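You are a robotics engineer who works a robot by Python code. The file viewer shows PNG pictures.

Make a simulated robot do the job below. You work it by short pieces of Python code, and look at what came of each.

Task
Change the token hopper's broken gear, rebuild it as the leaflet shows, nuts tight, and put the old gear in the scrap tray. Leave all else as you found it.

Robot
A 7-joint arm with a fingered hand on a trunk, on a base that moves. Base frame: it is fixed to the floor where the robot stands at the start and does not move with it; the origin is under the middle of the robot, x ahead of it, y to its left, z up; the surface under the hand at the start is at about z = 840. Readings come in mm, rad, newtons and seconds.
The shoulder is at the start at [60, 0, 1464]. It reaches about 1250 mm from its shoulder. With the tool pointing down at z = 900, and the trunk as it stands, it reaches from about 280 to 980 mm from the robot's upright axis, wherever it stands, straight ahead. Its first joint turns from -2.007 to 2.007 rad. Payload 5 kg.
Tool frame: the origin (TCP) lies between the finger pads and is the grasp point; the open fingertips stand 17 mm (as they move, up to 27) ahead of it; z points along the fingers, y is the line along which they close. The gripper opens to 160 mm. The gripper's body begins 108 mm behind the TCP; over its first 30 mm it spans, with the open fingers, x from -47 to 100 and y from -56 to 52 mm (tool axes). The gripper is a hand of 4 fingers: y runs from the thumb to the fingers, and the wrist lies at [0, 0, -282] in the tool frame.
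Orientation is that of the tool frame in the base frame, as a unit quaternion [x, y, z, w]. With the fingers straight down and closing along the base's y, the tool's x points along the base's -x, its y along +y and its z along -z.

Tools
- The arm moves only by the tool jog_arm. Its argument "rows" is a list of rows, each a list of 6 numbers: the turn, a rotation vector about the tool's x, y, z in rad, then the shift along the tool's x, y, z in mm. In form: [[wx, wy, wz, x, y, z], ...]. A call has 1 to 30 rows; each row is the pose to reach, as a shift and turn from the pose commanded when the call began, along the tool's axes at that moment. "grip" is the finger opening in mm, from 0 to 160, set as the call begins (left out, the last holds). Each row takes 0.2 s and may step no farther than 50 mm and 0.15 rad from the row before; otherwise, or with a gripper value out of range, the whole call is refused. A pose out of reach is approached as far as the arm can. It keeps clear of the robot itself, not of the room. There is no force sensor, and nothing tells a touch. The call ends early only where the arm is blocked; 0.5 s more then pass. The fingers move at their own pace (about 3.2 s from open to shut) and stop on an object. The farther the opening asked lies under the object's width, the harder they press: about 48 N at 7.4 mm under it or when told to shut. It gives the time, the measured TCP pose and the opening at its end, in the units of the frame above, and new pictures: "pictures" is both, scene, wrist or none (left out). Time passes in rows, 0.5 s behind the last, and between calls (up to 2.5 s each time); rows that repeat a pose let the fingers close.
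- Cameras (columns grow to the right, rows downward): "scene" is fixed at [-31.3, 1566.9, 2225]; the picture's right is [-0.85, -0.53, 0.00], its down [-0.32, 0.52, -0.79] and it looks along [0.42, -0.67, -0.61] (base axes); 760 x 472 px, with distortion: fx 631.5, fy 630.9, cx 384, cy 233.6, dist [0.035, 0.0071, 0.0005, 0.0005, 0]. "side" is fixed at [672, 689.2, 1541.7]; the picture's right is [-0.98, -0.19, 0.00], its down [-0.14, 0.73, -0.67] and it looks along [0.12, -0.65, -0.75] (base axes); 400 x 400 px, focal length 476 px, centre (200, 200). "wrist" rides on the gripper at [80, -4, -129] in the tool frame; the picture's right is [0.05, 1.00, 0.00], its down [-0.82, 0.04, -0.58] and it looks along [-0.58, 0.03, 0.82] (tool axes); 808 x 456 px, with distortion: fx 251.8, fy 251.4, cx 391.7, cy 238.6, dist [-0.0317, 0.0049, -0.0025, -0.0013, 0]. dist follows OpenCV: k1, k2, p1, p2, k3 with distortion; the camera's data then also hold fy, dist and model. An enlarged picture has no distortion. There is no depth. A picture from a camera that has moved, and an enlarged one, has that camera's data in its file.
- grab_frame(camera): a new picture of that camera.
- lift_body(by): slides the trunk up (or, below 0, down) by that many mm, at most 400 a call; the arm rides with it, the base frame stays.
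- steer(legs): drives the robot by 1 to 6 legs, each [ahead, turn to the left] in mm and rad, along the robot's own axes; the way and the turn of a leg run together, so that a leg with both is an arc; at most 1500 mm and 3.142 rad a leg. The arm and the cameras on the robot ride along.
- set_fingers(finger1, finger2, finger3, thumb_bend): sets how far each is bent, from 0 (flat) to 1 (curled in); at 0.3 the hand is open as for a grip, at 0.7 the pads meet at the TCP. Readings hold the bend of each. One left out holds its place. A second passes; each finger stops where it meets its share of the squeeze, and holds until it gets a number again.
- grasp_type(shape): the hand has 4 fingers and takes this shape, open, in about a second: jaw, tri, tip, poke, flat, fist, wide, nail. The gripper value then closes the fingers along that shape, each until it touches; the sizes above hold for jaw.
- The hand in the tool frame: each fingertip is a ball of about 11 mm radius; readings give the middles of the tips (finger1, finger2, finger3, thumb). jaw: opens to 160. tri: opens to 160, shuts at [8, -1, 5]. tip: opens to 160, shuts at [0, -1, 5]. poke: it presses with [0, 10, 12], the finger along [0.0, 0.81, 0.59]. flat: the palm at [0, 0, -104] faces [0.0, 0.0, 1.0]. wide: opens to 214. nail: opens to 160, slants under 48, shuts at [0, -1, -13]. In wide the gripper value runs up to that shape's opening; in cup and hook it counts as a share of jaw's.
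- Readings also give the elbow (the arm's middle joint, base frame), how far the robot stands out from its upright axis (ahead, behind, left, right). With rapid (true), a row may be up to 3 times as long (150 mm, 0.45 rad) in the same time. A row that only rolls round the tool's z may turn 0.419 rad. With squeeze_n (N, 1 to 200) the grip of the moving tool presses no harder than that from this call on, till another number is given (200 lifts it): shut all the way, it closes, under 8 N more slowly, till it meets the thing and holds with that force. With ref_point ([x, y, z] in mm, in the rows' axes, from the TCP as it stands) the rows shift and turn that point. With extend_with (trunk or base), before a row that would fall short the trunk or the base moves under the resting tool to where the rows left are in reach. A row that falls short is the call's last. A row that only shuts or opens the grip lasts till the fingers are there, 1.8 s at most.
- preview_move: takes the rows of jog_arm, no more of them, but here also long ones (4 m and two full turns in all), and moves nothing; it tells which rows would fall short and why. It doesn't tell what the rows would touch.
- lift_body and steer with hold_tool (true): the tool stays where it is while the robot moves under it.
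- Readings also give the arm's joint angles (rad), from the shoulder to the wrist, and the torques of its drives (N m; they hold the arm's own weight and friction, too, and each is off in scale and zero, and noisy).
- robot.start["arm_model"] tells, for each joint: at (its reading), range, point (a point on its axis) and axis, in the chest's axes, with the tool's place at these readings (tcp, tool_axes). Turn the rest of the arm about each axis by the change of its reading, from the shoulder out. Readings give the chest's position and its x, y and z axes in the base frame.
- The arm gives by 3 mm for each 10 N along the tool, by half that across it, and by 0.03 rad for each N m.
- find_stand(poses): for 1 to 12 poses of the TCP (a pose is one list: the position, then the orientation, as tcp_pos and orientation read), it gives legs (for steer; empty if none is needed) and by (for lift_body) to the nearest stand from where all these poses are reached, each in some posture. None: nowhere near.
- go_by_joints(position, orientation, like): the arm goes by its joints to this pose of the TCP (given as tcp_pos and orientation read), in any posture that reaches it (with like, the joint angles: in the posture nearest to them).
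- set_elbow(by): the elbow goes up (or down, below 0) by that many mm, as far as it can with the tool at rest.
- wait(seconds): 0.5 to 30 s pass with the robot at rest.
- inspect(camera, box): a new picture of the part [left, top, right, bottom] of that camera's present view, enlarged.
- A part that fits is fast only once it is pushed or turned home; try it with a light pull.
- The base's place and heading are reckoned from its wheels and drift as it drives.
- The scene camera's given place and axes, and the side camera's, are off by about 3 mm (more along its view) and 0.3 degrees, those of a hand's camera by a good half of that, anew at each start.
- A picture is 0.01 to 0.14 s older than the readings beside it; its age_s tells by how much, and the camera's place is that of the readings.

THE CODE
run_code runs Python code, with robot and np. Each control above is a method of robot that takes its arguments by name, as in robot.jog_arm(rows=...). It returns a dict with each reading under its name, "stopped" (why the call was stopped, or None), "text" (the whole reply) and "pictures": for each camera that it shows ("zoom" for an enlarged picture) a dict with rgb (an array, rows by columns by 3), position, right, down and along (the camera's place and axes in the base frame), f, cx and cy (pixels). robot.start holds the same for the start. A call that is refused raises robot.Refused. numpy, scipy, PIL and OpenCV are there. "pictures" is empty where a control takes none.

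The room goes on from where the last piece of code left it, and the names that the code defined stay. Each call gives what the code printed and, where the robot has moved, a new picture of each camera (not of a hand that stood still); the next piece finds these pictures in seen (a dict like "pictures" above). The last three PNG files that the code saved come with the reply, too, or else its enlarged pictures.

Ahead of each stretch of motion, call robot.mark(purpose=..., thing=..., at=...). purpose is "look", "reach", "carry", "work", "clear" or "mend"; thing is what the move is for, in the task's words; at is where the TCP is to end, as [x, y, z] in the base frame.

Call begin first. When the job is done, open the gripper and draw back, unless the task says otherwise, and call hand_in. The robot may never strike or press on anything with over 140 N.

Request:
begin()

```text
The code runs in /workdir/runs/start0.
time_s: 0.0
tcp_pos: [557.7, -240.6, 1086.1]
orientation: [-0.001, 1.0, 0.001, 0.0]
gripper_width: 160.0
shape: jaw
bend: [0.3, 0.3, 0.3, 0.3]
fingertips: [[29.7, 90.5, 6.7], [0.1, 90.2, 6.8], [-30.5, 90.6, 7.0], [-0.3, -92.1, 3.6]]
joint angles: [0.525, 0.768, 0.089, 2.08, -0.208, 0.302, -1.834]
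joint torques: [1.46, -36.2, -1.64, -6.32, 0.49, -0.09, 0.76]
elbow: [386.9, -183.2, 1795.4]
trunk travel left (down, up): [-819.0, 171.0]
robot x, y, heading: [1.1, 2.2, 0.0]
stands out: [618.0, 310.0, 350.0, 350.0]
chest position: [0.7, -0.9, 1464.0]
chest axes: [[1.0, 0.0, -0.0001], [0.0, 1.0, 0.0], [0.0001, 0.0, 1.0]]
at 0 s; pictures: scene, wrist, side
```

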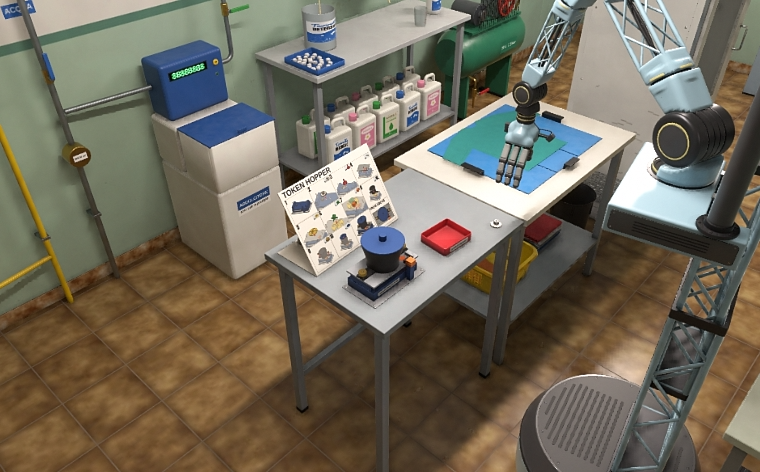

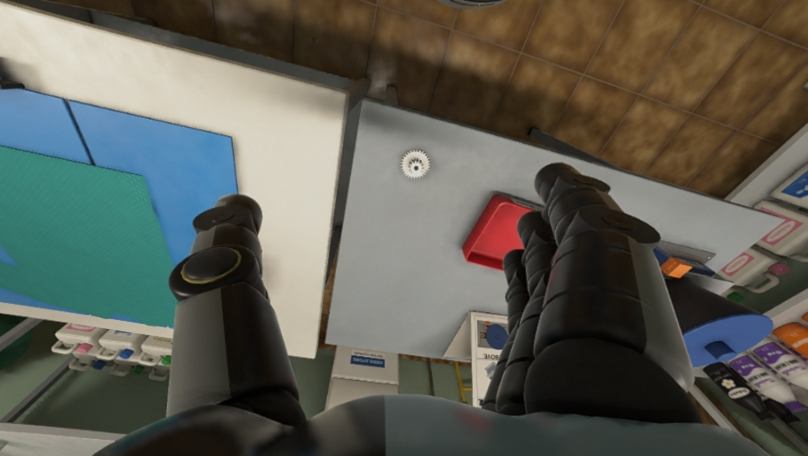

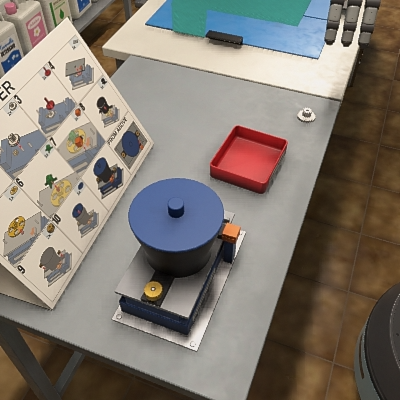

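```python
from PIL import Image
import cv2, json
def save(p,name):
    Image.fromarray(np.asarray(p['rgb']).astype(np.uint8)).save(name)
r=robot.inspect(camera='scene',box=[270,135,410,285]); z=r['pictures']['zoom']; print(z['rgb'].shape); save(z,'a.png')
r=robot.inspect(camera='scene',box=[335,215,435,315]); z=r['pictures']['zoom']; save(z,'b.png')
r=robot.inspect(camera='side',box=[90,160,270,360]); z=r['pictures']['zoom']; save(z,'c.png')
print({k:v for k,v in z.items() if k!='rgb'})
print(robot.start.keys())
print(robot.start['arm_model'])
```

```text
(473, 760, 3)
{'position': array([ 672. ,  689.2, 1541.7]), 'right': array([-0.9826, -0.1859,  0.    ]), 'down': array([-0.1388,  0.7335, -0.6654]), 'along': array([ 0.1237, -0.6538, -0.7465]), 'f': 952.0, 'cx': 240.0, 'cy': 80.0, 'age_s': 0.08}
dict_keys(['stopped', 'text', 'time_s', 'tcp_pos', 'orientation', 'gripper_width', 'shape', 'bend', 'fingertips', 'joint angles', 'joint torques', 'elbow', 'trunk travel left (down, up)', 'robot x, y, heading', 'stands out', 'chest position', 'chest axes', 'pictures', 'arm_model'])
{'at': [0.52552, 0.76725, 0.08831, 2.08061, -0.20735, 0.30177, -1.83452], 'range': [[-1.95477, 1.95477], [-0.31416, 2.70526], [-2.56563, 2.56563], [0.03491, 2.56563], [-2.86234, 2.86234], [-2.00713, 2.00713], [-3.00197, 3.00197]], 'point': [[59.9, 0.1, -99.9], [59.9, 0.1, 0.1], [149.8, -52.1, 107.9], [388.3, -186.0, 329.6], [467.3, -216.5, 201.4], [557.2, -240.8, -97.8], [557.3, -240.8, -167.8]], 'axis': [[0.0001, 0.0, -1.0], [0.5016, 0.8651, 0.0], [0.6004, -0.3482, 0.7199], [0.4448, 0.8936, 0.0612], [0.2871, -0.0775, -0.9548], [0.2606, 0.9654, 0.0], [0.0002, -0.0001, -1.0]], 'slides': [False, False, False, False, False, False, False], 'tcp': [557.3, -240.8, -379.5], 'tool_axes': [[-1.0, -0.0001, -0.0002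], [-0.0001, 1.0, -0.0001], [0.0002, -0.0001, -1.0]]}
at 0 s; pictures: a.png, b.png, c.png
```

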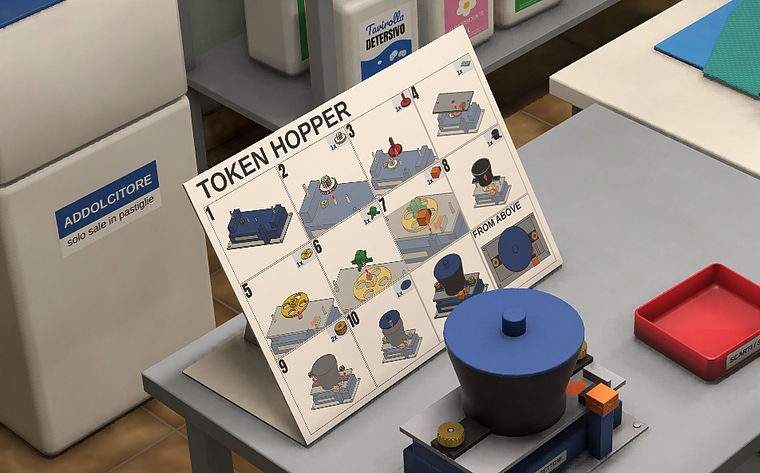

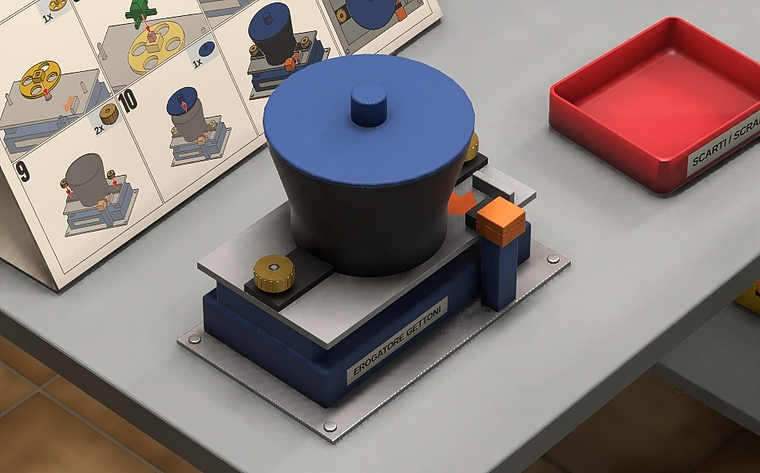

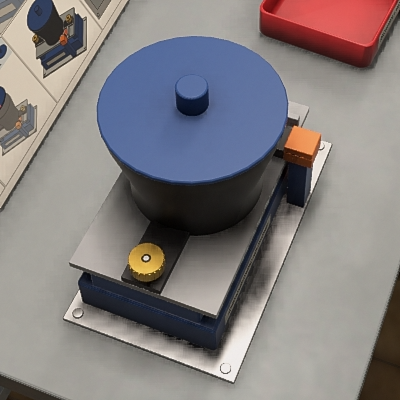

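```python
def zoom(cam,box,name=None,up=1):
    r=robot.inspect(camera=cam,box=[float(b) for b in box]); z=r['pictures']['zoom']
    if name:
        im=Image.fromarray(np.asarray(z['rgb']).astype(np.uint8))
        if up!=1: im=im.resize((int(im.width*up),int(im.height*up)),Image.LANCZOS)
        im.save(name)
    return z
z=zoom('scene',[280,165,370,221],'a.png',2); print(z['f'])
z=zoom('scene',[290,215,380,275],'b.png',2)
z=zoom('scene',[330,150,410,230],'c.png',2)
```

```text
5325.1
at 0 s; pictures: a.png, b.png, c.png
```

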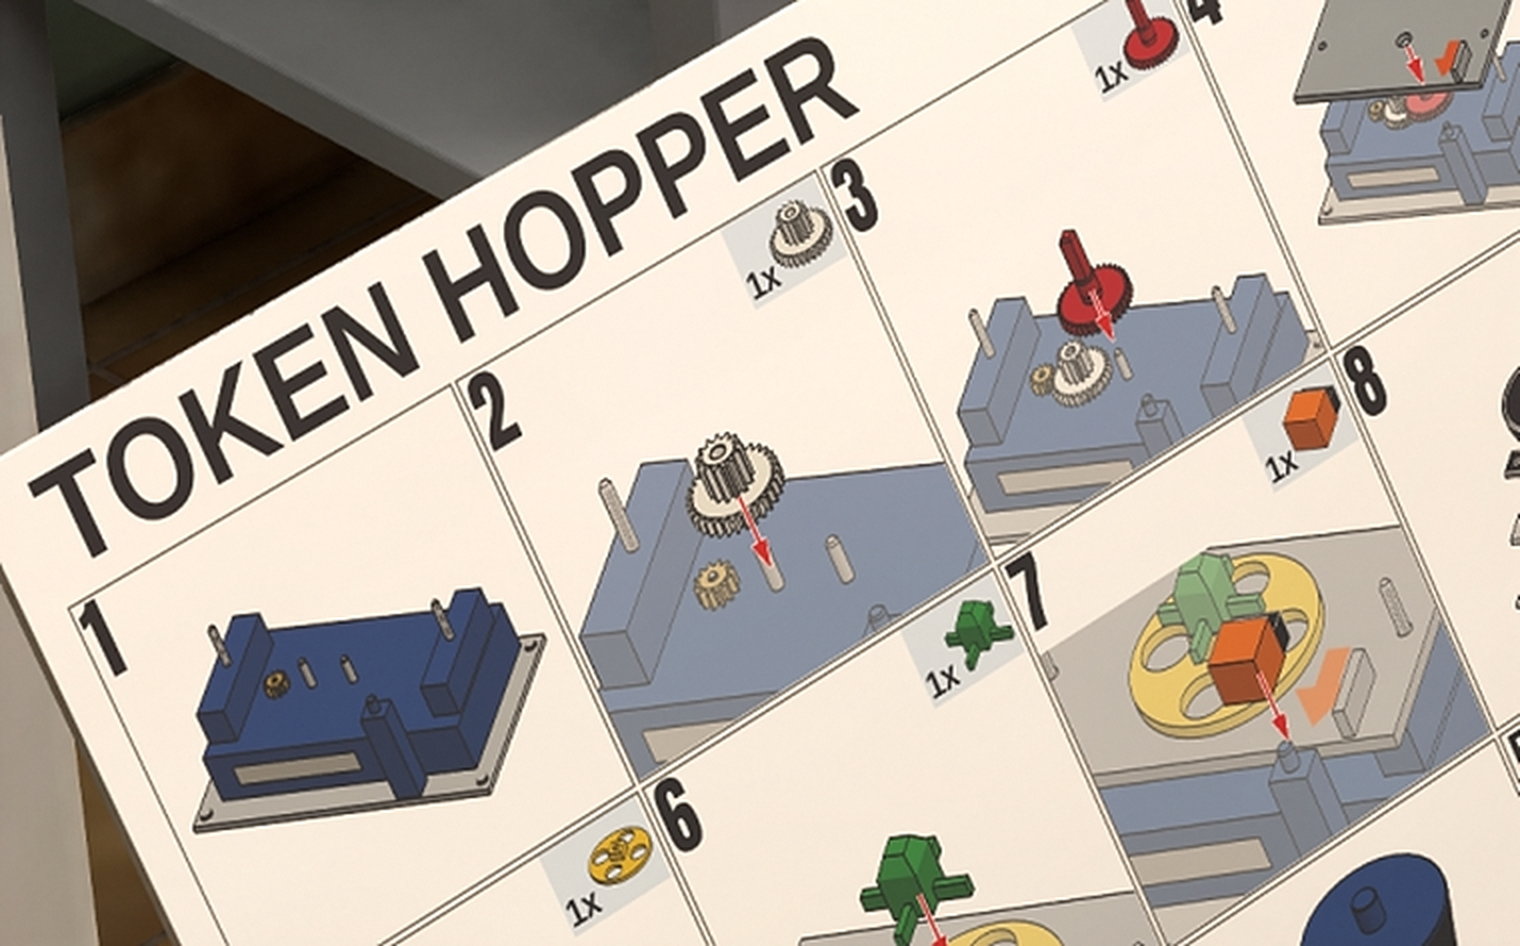

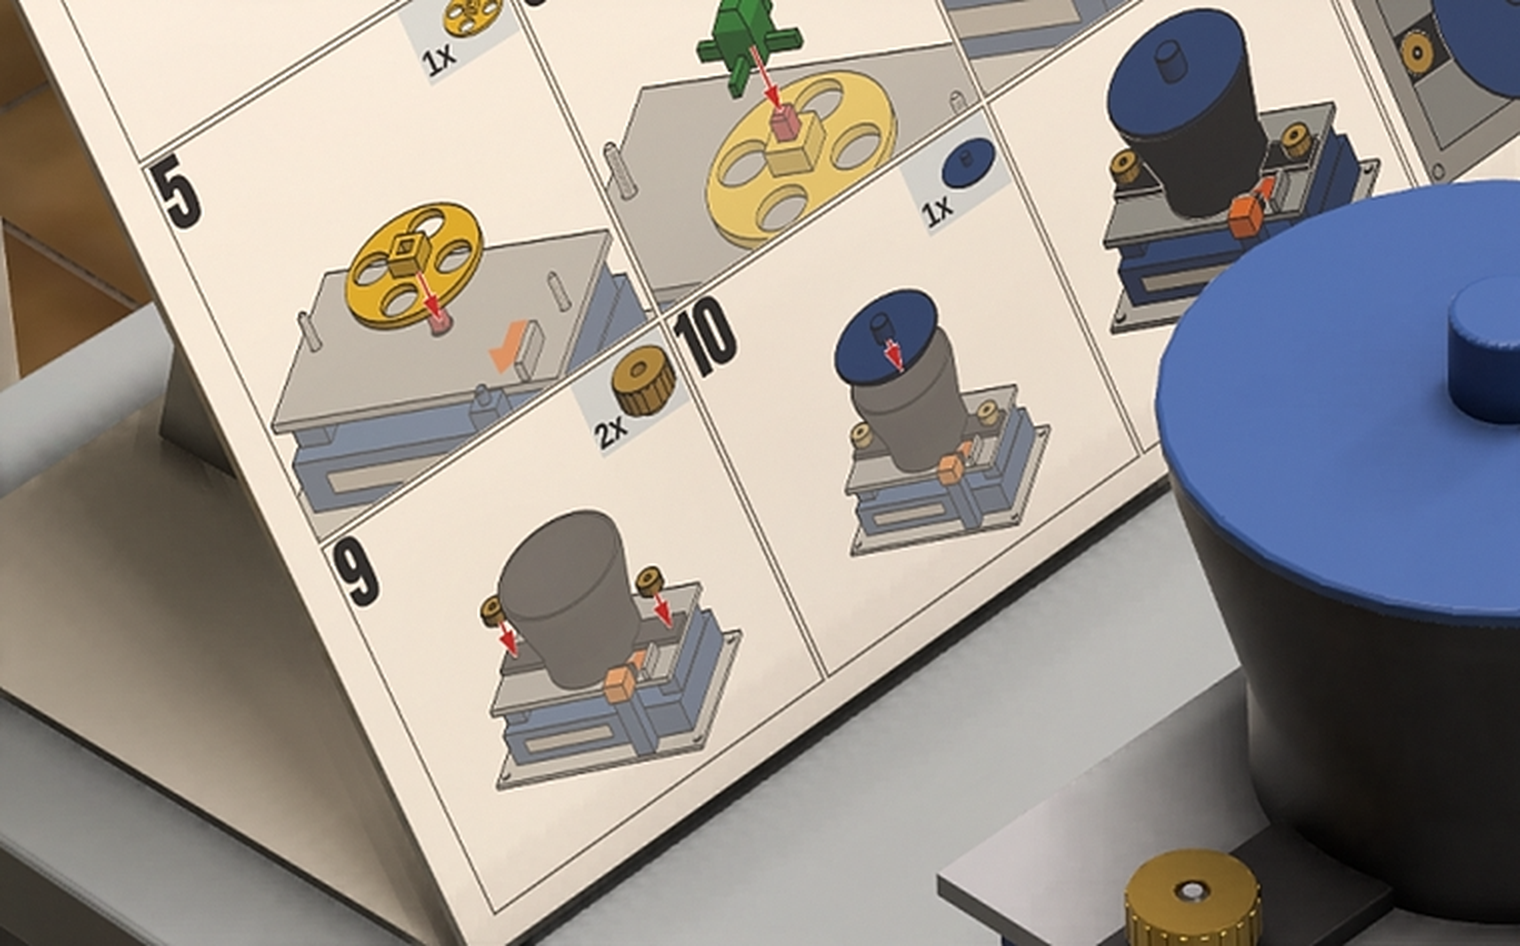

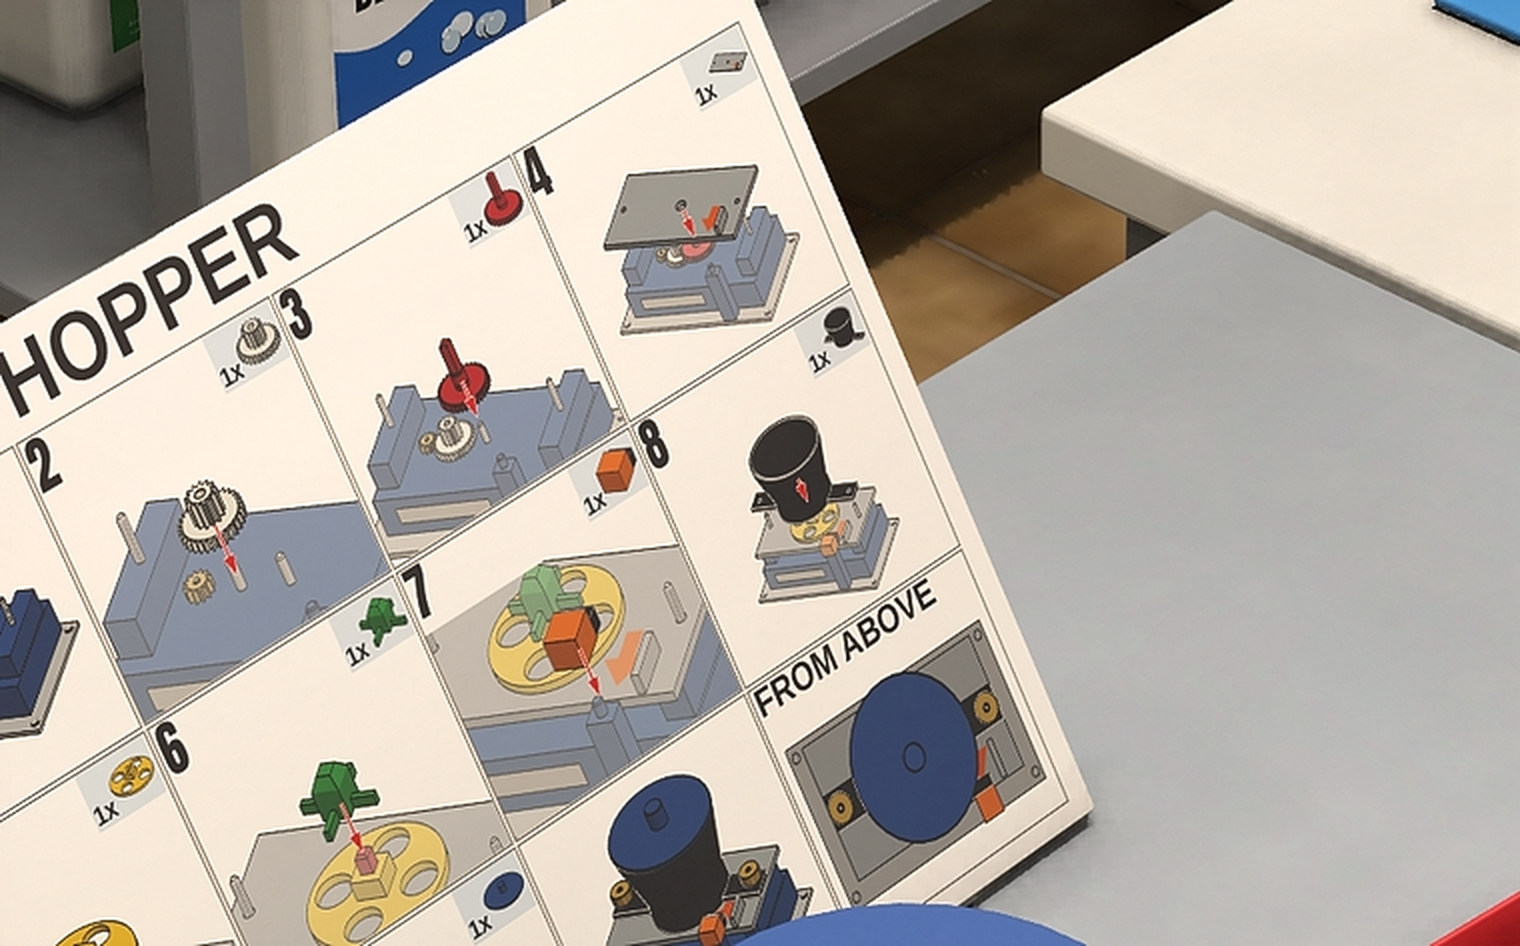

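```python
z=zoom('side',[0,90,80,170],'a.png',2); print(z['f'],z['rgb'].shape)
z=zoom('side',[50,40,150,140],'b.png',2)
z=zoom('side',[55,105,155,205],'c.png',2)
```

```text
2380.0 (400, 400, 3)
at 0 s; pictures: a.png, b.png, c.png
```

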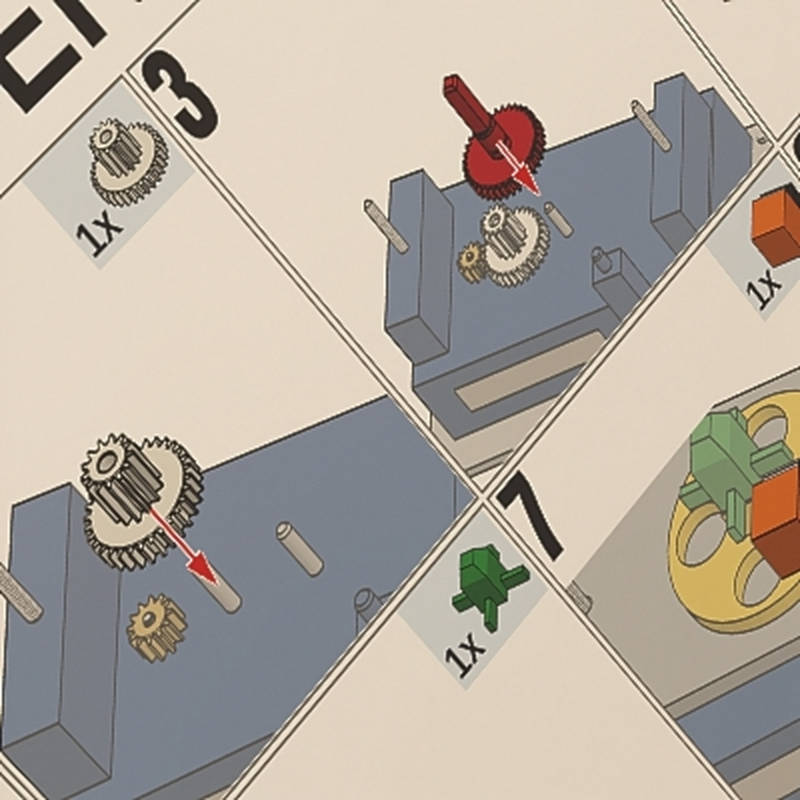

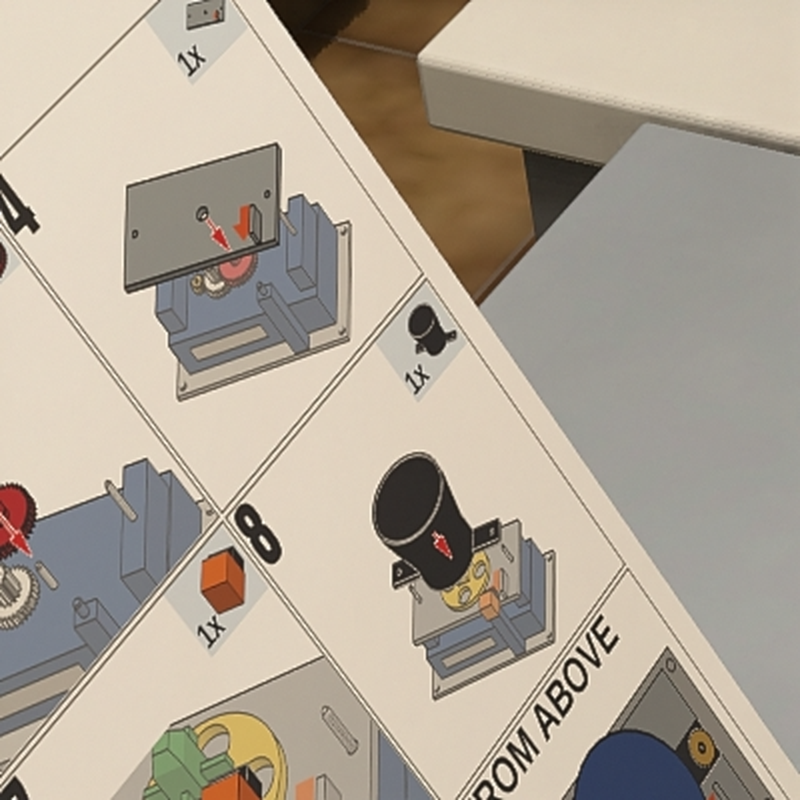

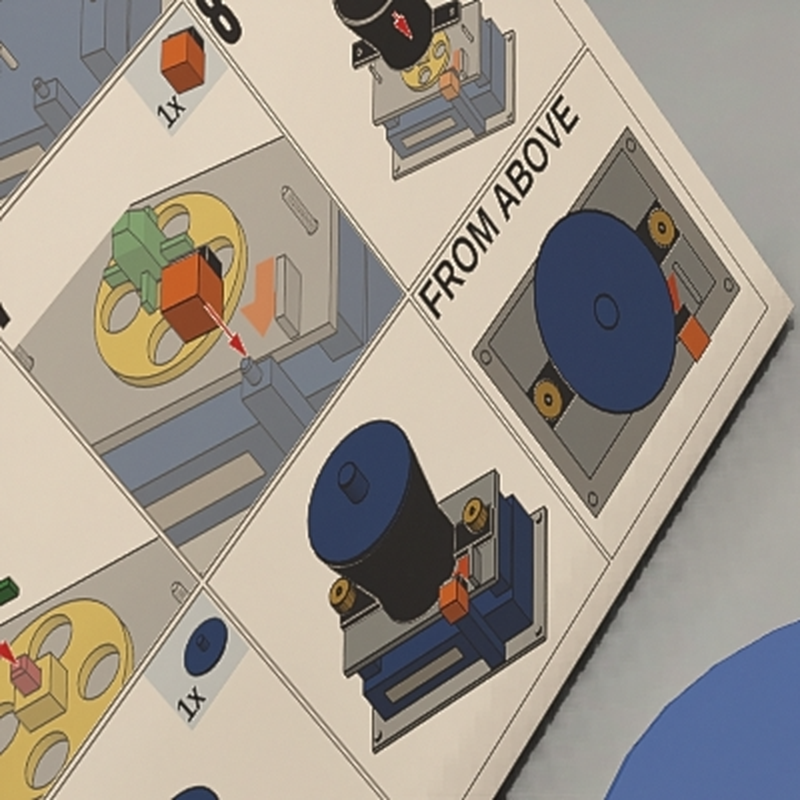

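```python
z=zoom('side',[110,255,190,335],'a.png',2); print(z['f'],z['rgb'].shape)
z=zoom('side',[195,195,262,262],'b.png',2)
z=zoom('side',[273,80,340,147],'c.png',2)
```

```text
2380.0 (400, 400, 3)
at 0 s; pictures: a.png, b.png, c.png
```

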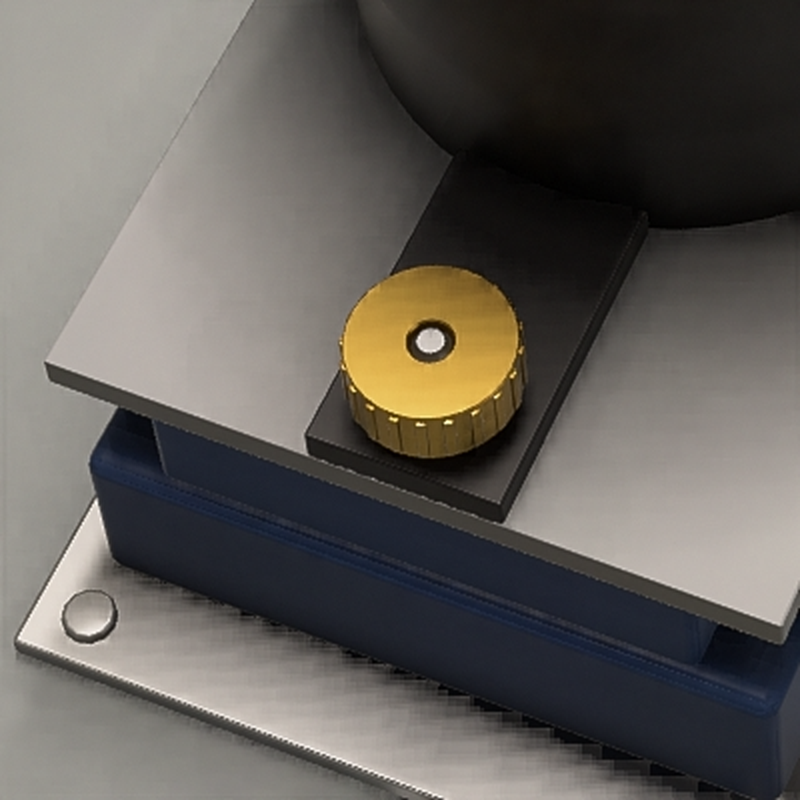

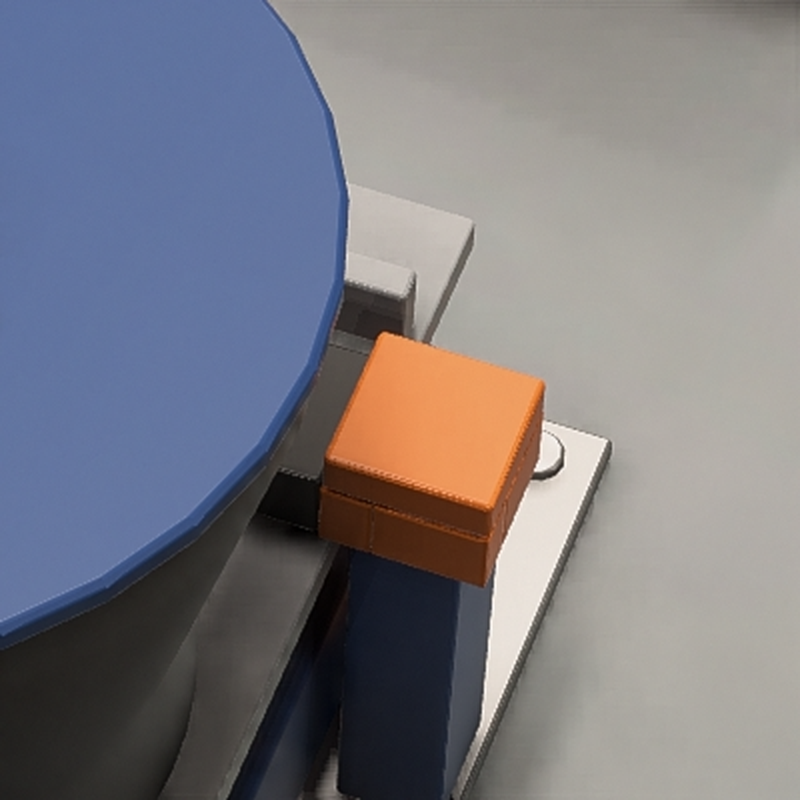

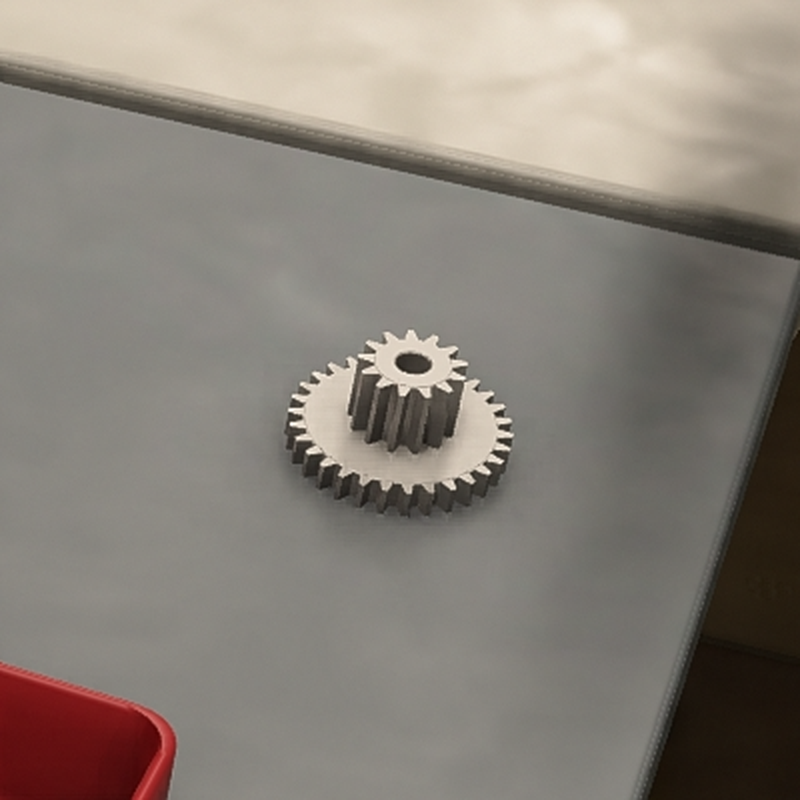

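```python
from scipy.spatial.transform import Rotation as Rot
from scipy.optimize import least_squares
np.set_printoptions(precision=2,suppress=True,linewidth=160)
for c,p in robot.start['pictures'].items():
    print(c,{k:v for k,v in p.items() if k!='rgb'})
Z={}
def zs(key,cam,box,name=None,up=1):
    z=zoom(cam,box,name,up); z['up']=up; z['cam']=cam; Z[key]=z; return z
zs('sc_h','scene',[325,222,451,312],'a.png',2)
zs('si_h','side',[100,170,290,360],'b.png',3)
zs('w_all','wrist',[340,90,780,338],'c.png',2)
for k,z in Z.items(): print(k,z['f'],z['cx'],z['cy'],z['rgb'].shape)
```

```text
scene {'position': array([ -31.3, 1566.9, 2225. ]), 'right': array([-0.85, -0.53,  0.  ]), 'down': array([-0.32,  0.52, -0.79]), 'along': array([ 0.42, -0.67, -0.61]), 'f': 631.5, 'cx': 384.0, 'cy': 233.6, 'fy': 630.9, 'dist': array([0.04, 0.01, 0.  , 0.  , 0.  ]), 'model': 'radial', 'age_s': 0.056}
wrist {'position': array([ 476.5, -246.6, 1212.6]), 'right': array([-0.05,  1.  ,  0.  ]), 'down': array([0.82, 0.04, 0.58]), 'along': array([ 0.58,  0.03, -0.82]), 'f': 251.8, 'cx': 391.7, 'cy': 238.6, 'fy': 251.4, 'dist': array([-0.03,  0.  , -0.  , -0.  ,  0.  ]), 'model': 'radial', 'age_s': 0.037}
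side {'position': array([ 672. ,  689.2, 1541.7]), 'right': array([-0.98, -0.19,  0.  ]), 'down': array([-0.14,  0.73, -0.67]), 'along': array([ 0.12, -0.65, -0.75]), 'f': 476.0, 'cx': 200.0, 'cy': 200.0, 'age_s': 0.08}
sc_h 3314.5 358.9 61.0 (473, 760, 3)
si_h 1002.1 210.5 63.2 (400, 400, 3)
w_all 436.6 91.1 268.8 (455, 808, 3)
at 0 s; pictures: a.png, b.png, c.png
```

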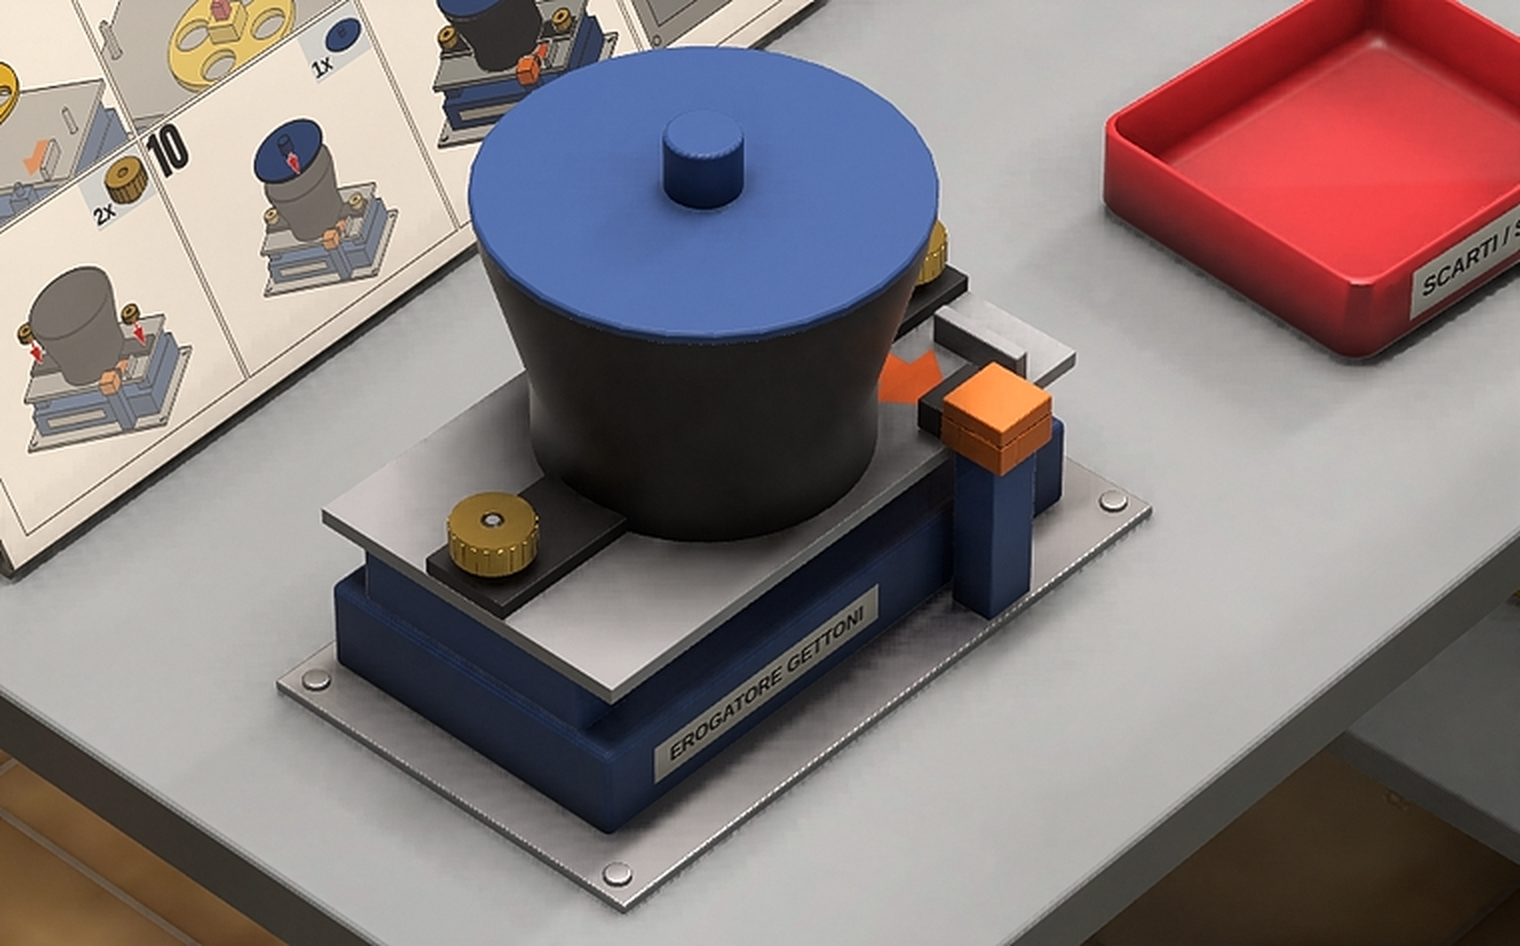

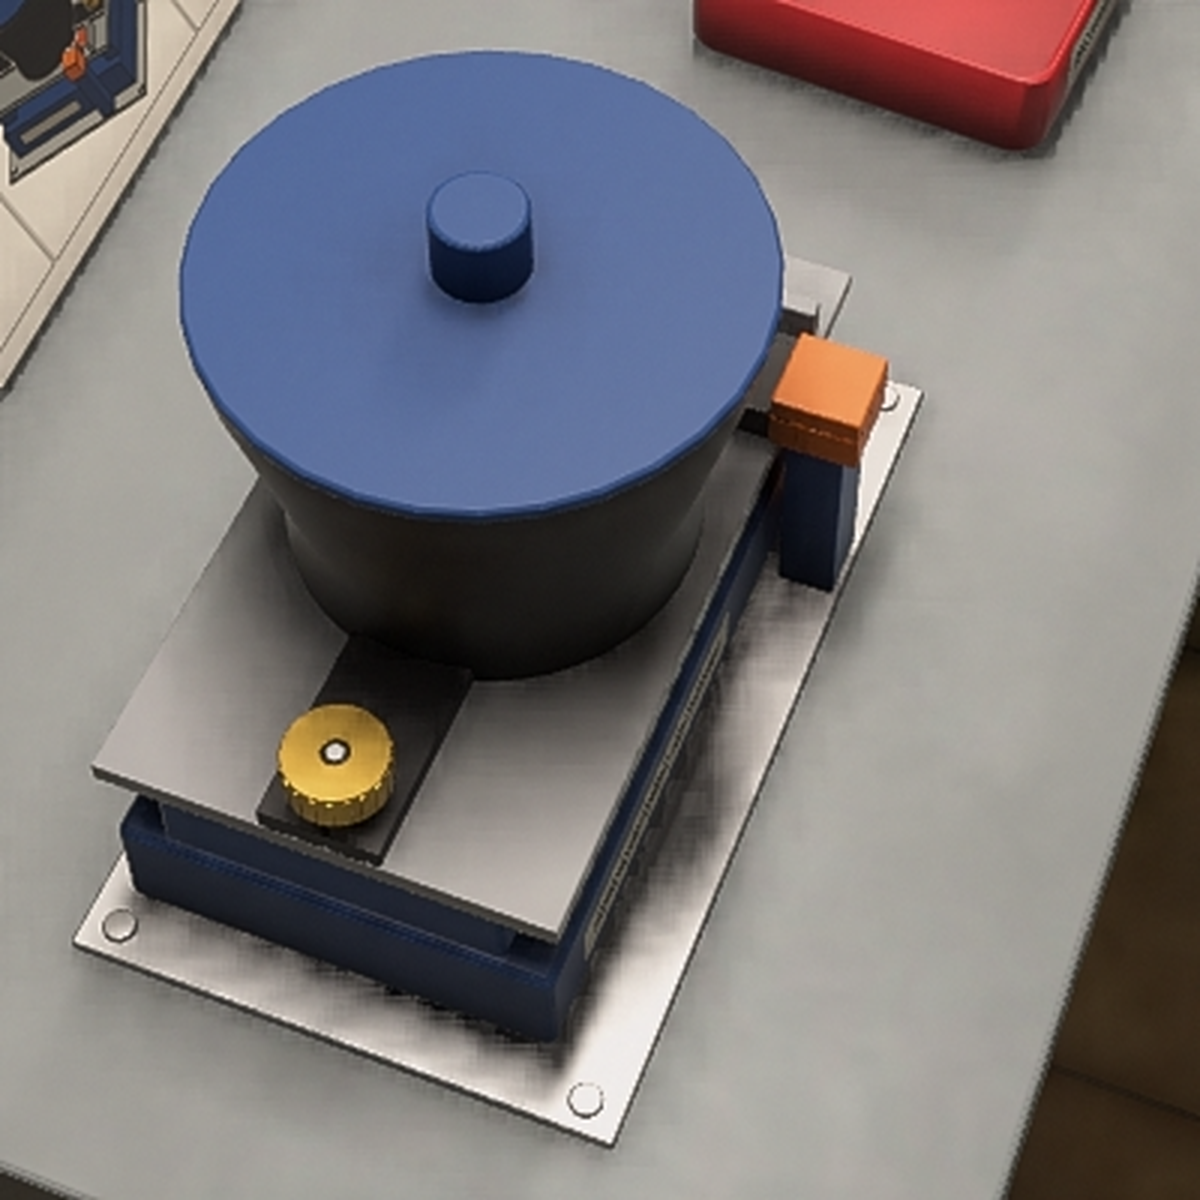

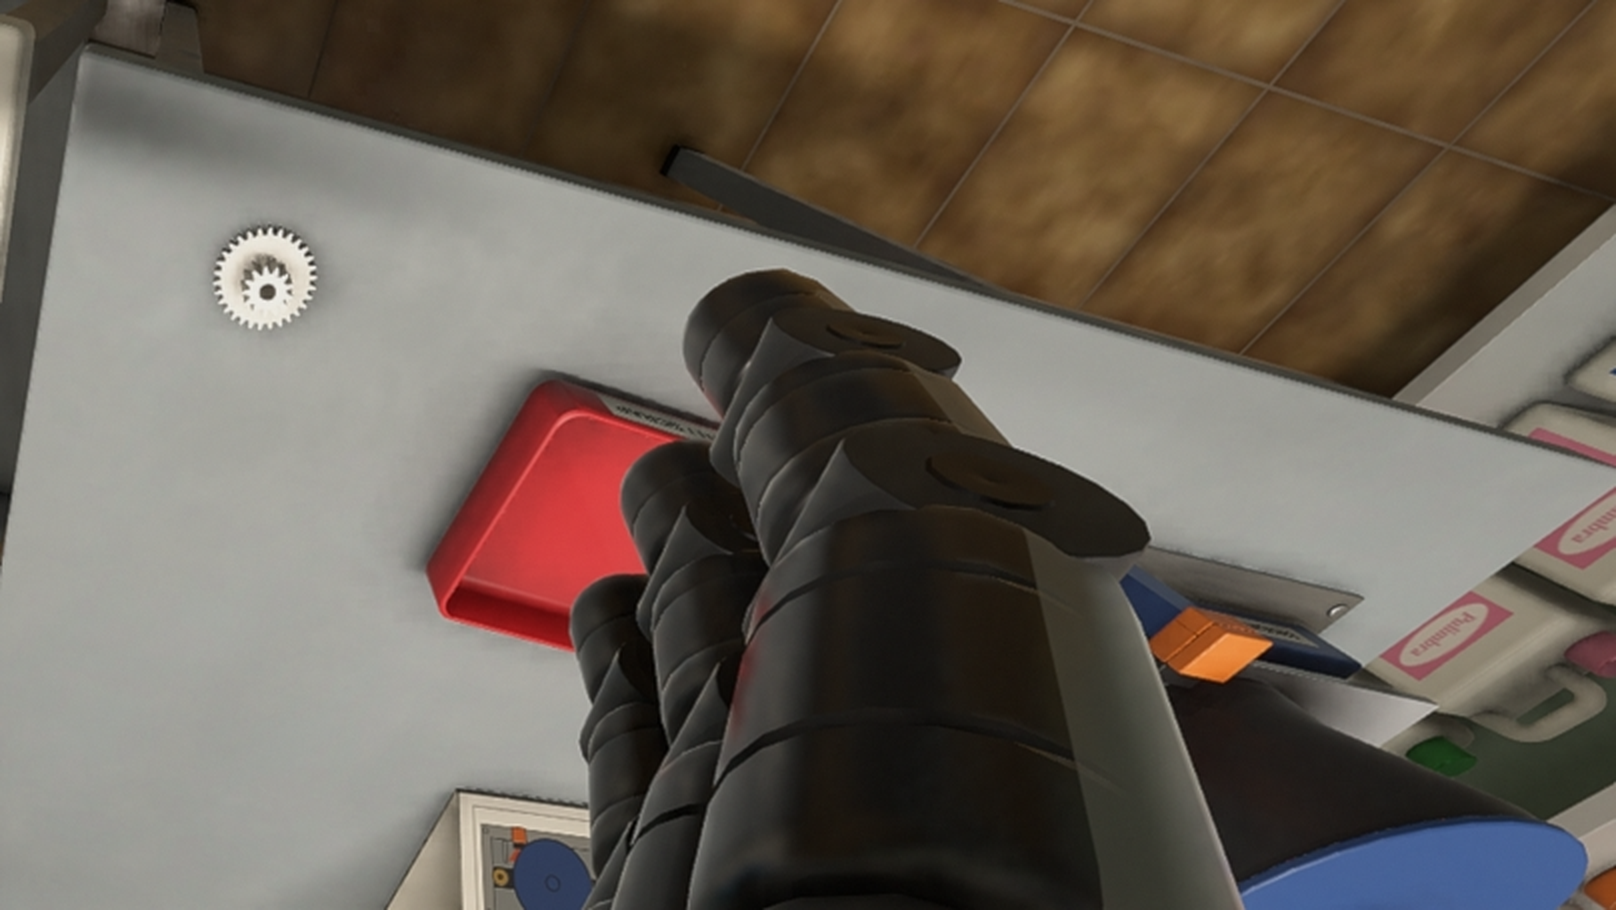

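```python
CORR={'scene':(np.eye(3),np.zeros(3)),'side':(np.eye(3),np.zeros(3))}
WC=[np.eye(3),np.zeros(3)]  # wrist correction in camera axes
def camRT(z):
    R=np.array([z['right'],z['down'],z['along']],float).T
    U,_,Vt=np.linalg.svd(R); R=U@Vt
    p=np.array(z['position'],float)
    c=z.get('cam')
    if c in CORR:
        dR,dp=CORR[c]; return R@dR,p+dp
    return R@WC[0],p+R@WC[1]
def ray(z,uv):
    if isinstance(z,str): z=Z[z]
    u,v=np.array(uv,float)/z.get('up',1)
    R,p=camRT(z)
    if 'dist' in z and z['dist'] is not None:
        K=np.array([[z['f'],0,z['cx']],[0,z['fy'],z['cy']],[0,0,1]])
        x,y=cv2.undistortPoints(np.array([[[u,v]]]),K,np.array(z['dist'],float)).ravel()
    else: x,y=(u-z['cx'])/z['f'],(v-z['cy'])/z['f']
    d=R@np.array([x,y,1.]); return p,d/np.linalg.norm(d)
def proj(z,P):
    if isinstance(z,str): z=Z[z]
    R,p=camRT(z); P=np.atleast_2d(np.array(P,float)); q=(P-p)@R
    if 'dist' in z and z['dist'] is not None:
        K=np.array([[z['f'],0,z['cx']],[0,z['fy'],z['cy']],[0,0,1]])
        uv=cv2.projectPoints(q,np.zeros(3),np.zeros(3),K,np.array(z['dist'],float))[0].reshape(-1,2)
    else: uv=np.c_[q[:,0]/q[:,2]*z['f']+z['cx'],q[:,1]/q[:,2]*z['f']+z['cy']]
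    uv=uv*z.get('up',1)
    return uv[0] if len(uv)==1 else uv
def onz(z,uv,h):
    p,d=ray(z,uv); return p+d*(h-p[2])/d[2]
def tri(*obs):
    A=np.zeros((3,3));b=np.zeros(3);rs=[ray(k,uv) for k,uv in obs]
    for p,d in rs:
        M=np.eye(3)-np.outer(d,d);A+=M;b+=M@p
    X=np.linalg.solve(A,b)
    return X,np.array([np.linalg.norm(np.cross(X-p,d)) for p,d in rs])
OBS={
'knob':[('sc_h',(703,135)),('si_h',(479,210))],
'nut1':[('sc_h',(492,520)),('si_h',(336,751))],
'scrA':[('sc_h',(316,678)),('si_h',(120,924))],
'scrB':[('sc_h',(618,873)),('si_h',(585,1099)),('w_all',(1337,610))],
'scrC':[('sc_h',(1113,499)),('si_h',(884,398))],
'deckN':[('sc_h',(611,692)),('si_h',(556,933)),('w_all',(1438,705))],
'deckL':[('sc_h',(322,511)),('si_h',(93,766))],
'deckR':[('sc_h',(1076,352)),('si_h',(851,273))],
'o1':[('sc_h',(994,362)),('si_h',(806,333)),('w_all',(1167,665))],
'o2':[('sc_h',(1051,391)),('si_h',(887,360)),('w_all',(1216,621))],
'o3':[('sc_h',(1001,424)),('si_h',(863,428)),('w_all',(1272,644))],
'o4':[('sc_h',(944,395)),('si_h',(774,401)),('w_all',(1224,682))],
'baseN':[('sc_h',(623,905)),('si_h',(612,1142)),('w_all',(1363,597))],
}
for k,o in OBS.items(): print(k,*tri(*o), tri(*o[:2])[0])
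zs('sc_g','scene',[420,175,546,254],'a.png',2)
zs('si_g','side',[200,60,350,210],'b.png',3)
zs('sc_t','scene',[250,140,650,390],'c.png',2)
```

```text
knob [ 786.93  259.52 1039.44] [1.74 1.74] [ 786.93  259.52 1039.44]
nut1 [803.5  349.57 950.01] [0.98 0.98] [803.5  349.57 950.01]
scrA [861.8  360.74 868.67] [0.66 0.66] [861.8  360.74 868.67]
scrB [741.97 377.91 858.91] [2.31 2.01 0.95] [740.3  382.   865.55]
scrC [698.2  159.23 865.58] [1.99 1.99] [698.2  159.23 865.58]
deckN [750.39 367.47 919.13] [2.04 1.89 0.65] [748.45 371.7  925.37]
deckL [863.15 351.88 928.32] [0.74 0.74] [863.15 351.88 928.32]
deckR [710.34 164.63 923.97] [1.68 1.68] [710.34 164.63 923.97]
o1 [719.67 195.79 935.04] [3.42 2.18 1.63] [717.52 204.05 944.5 ]
o2 [696.87 200.09 934.82] [4.8  2.43 3.45] [695.76 208.46 945.02]
o3 [701.23 225.23 938.92] [3.77 3.38 1.06] [698.53 234.29 949.31]
o4 [723.83 221.34 938.59] [3.03 2.67 0.79] [721.77 227.82 946.02]
baseN [733.95 386.96 857.48] [2.22 1.77 1.04] [732.34 391.07 864.3 ]
at 0 s; pictures: a.png, b.png, c.png
```

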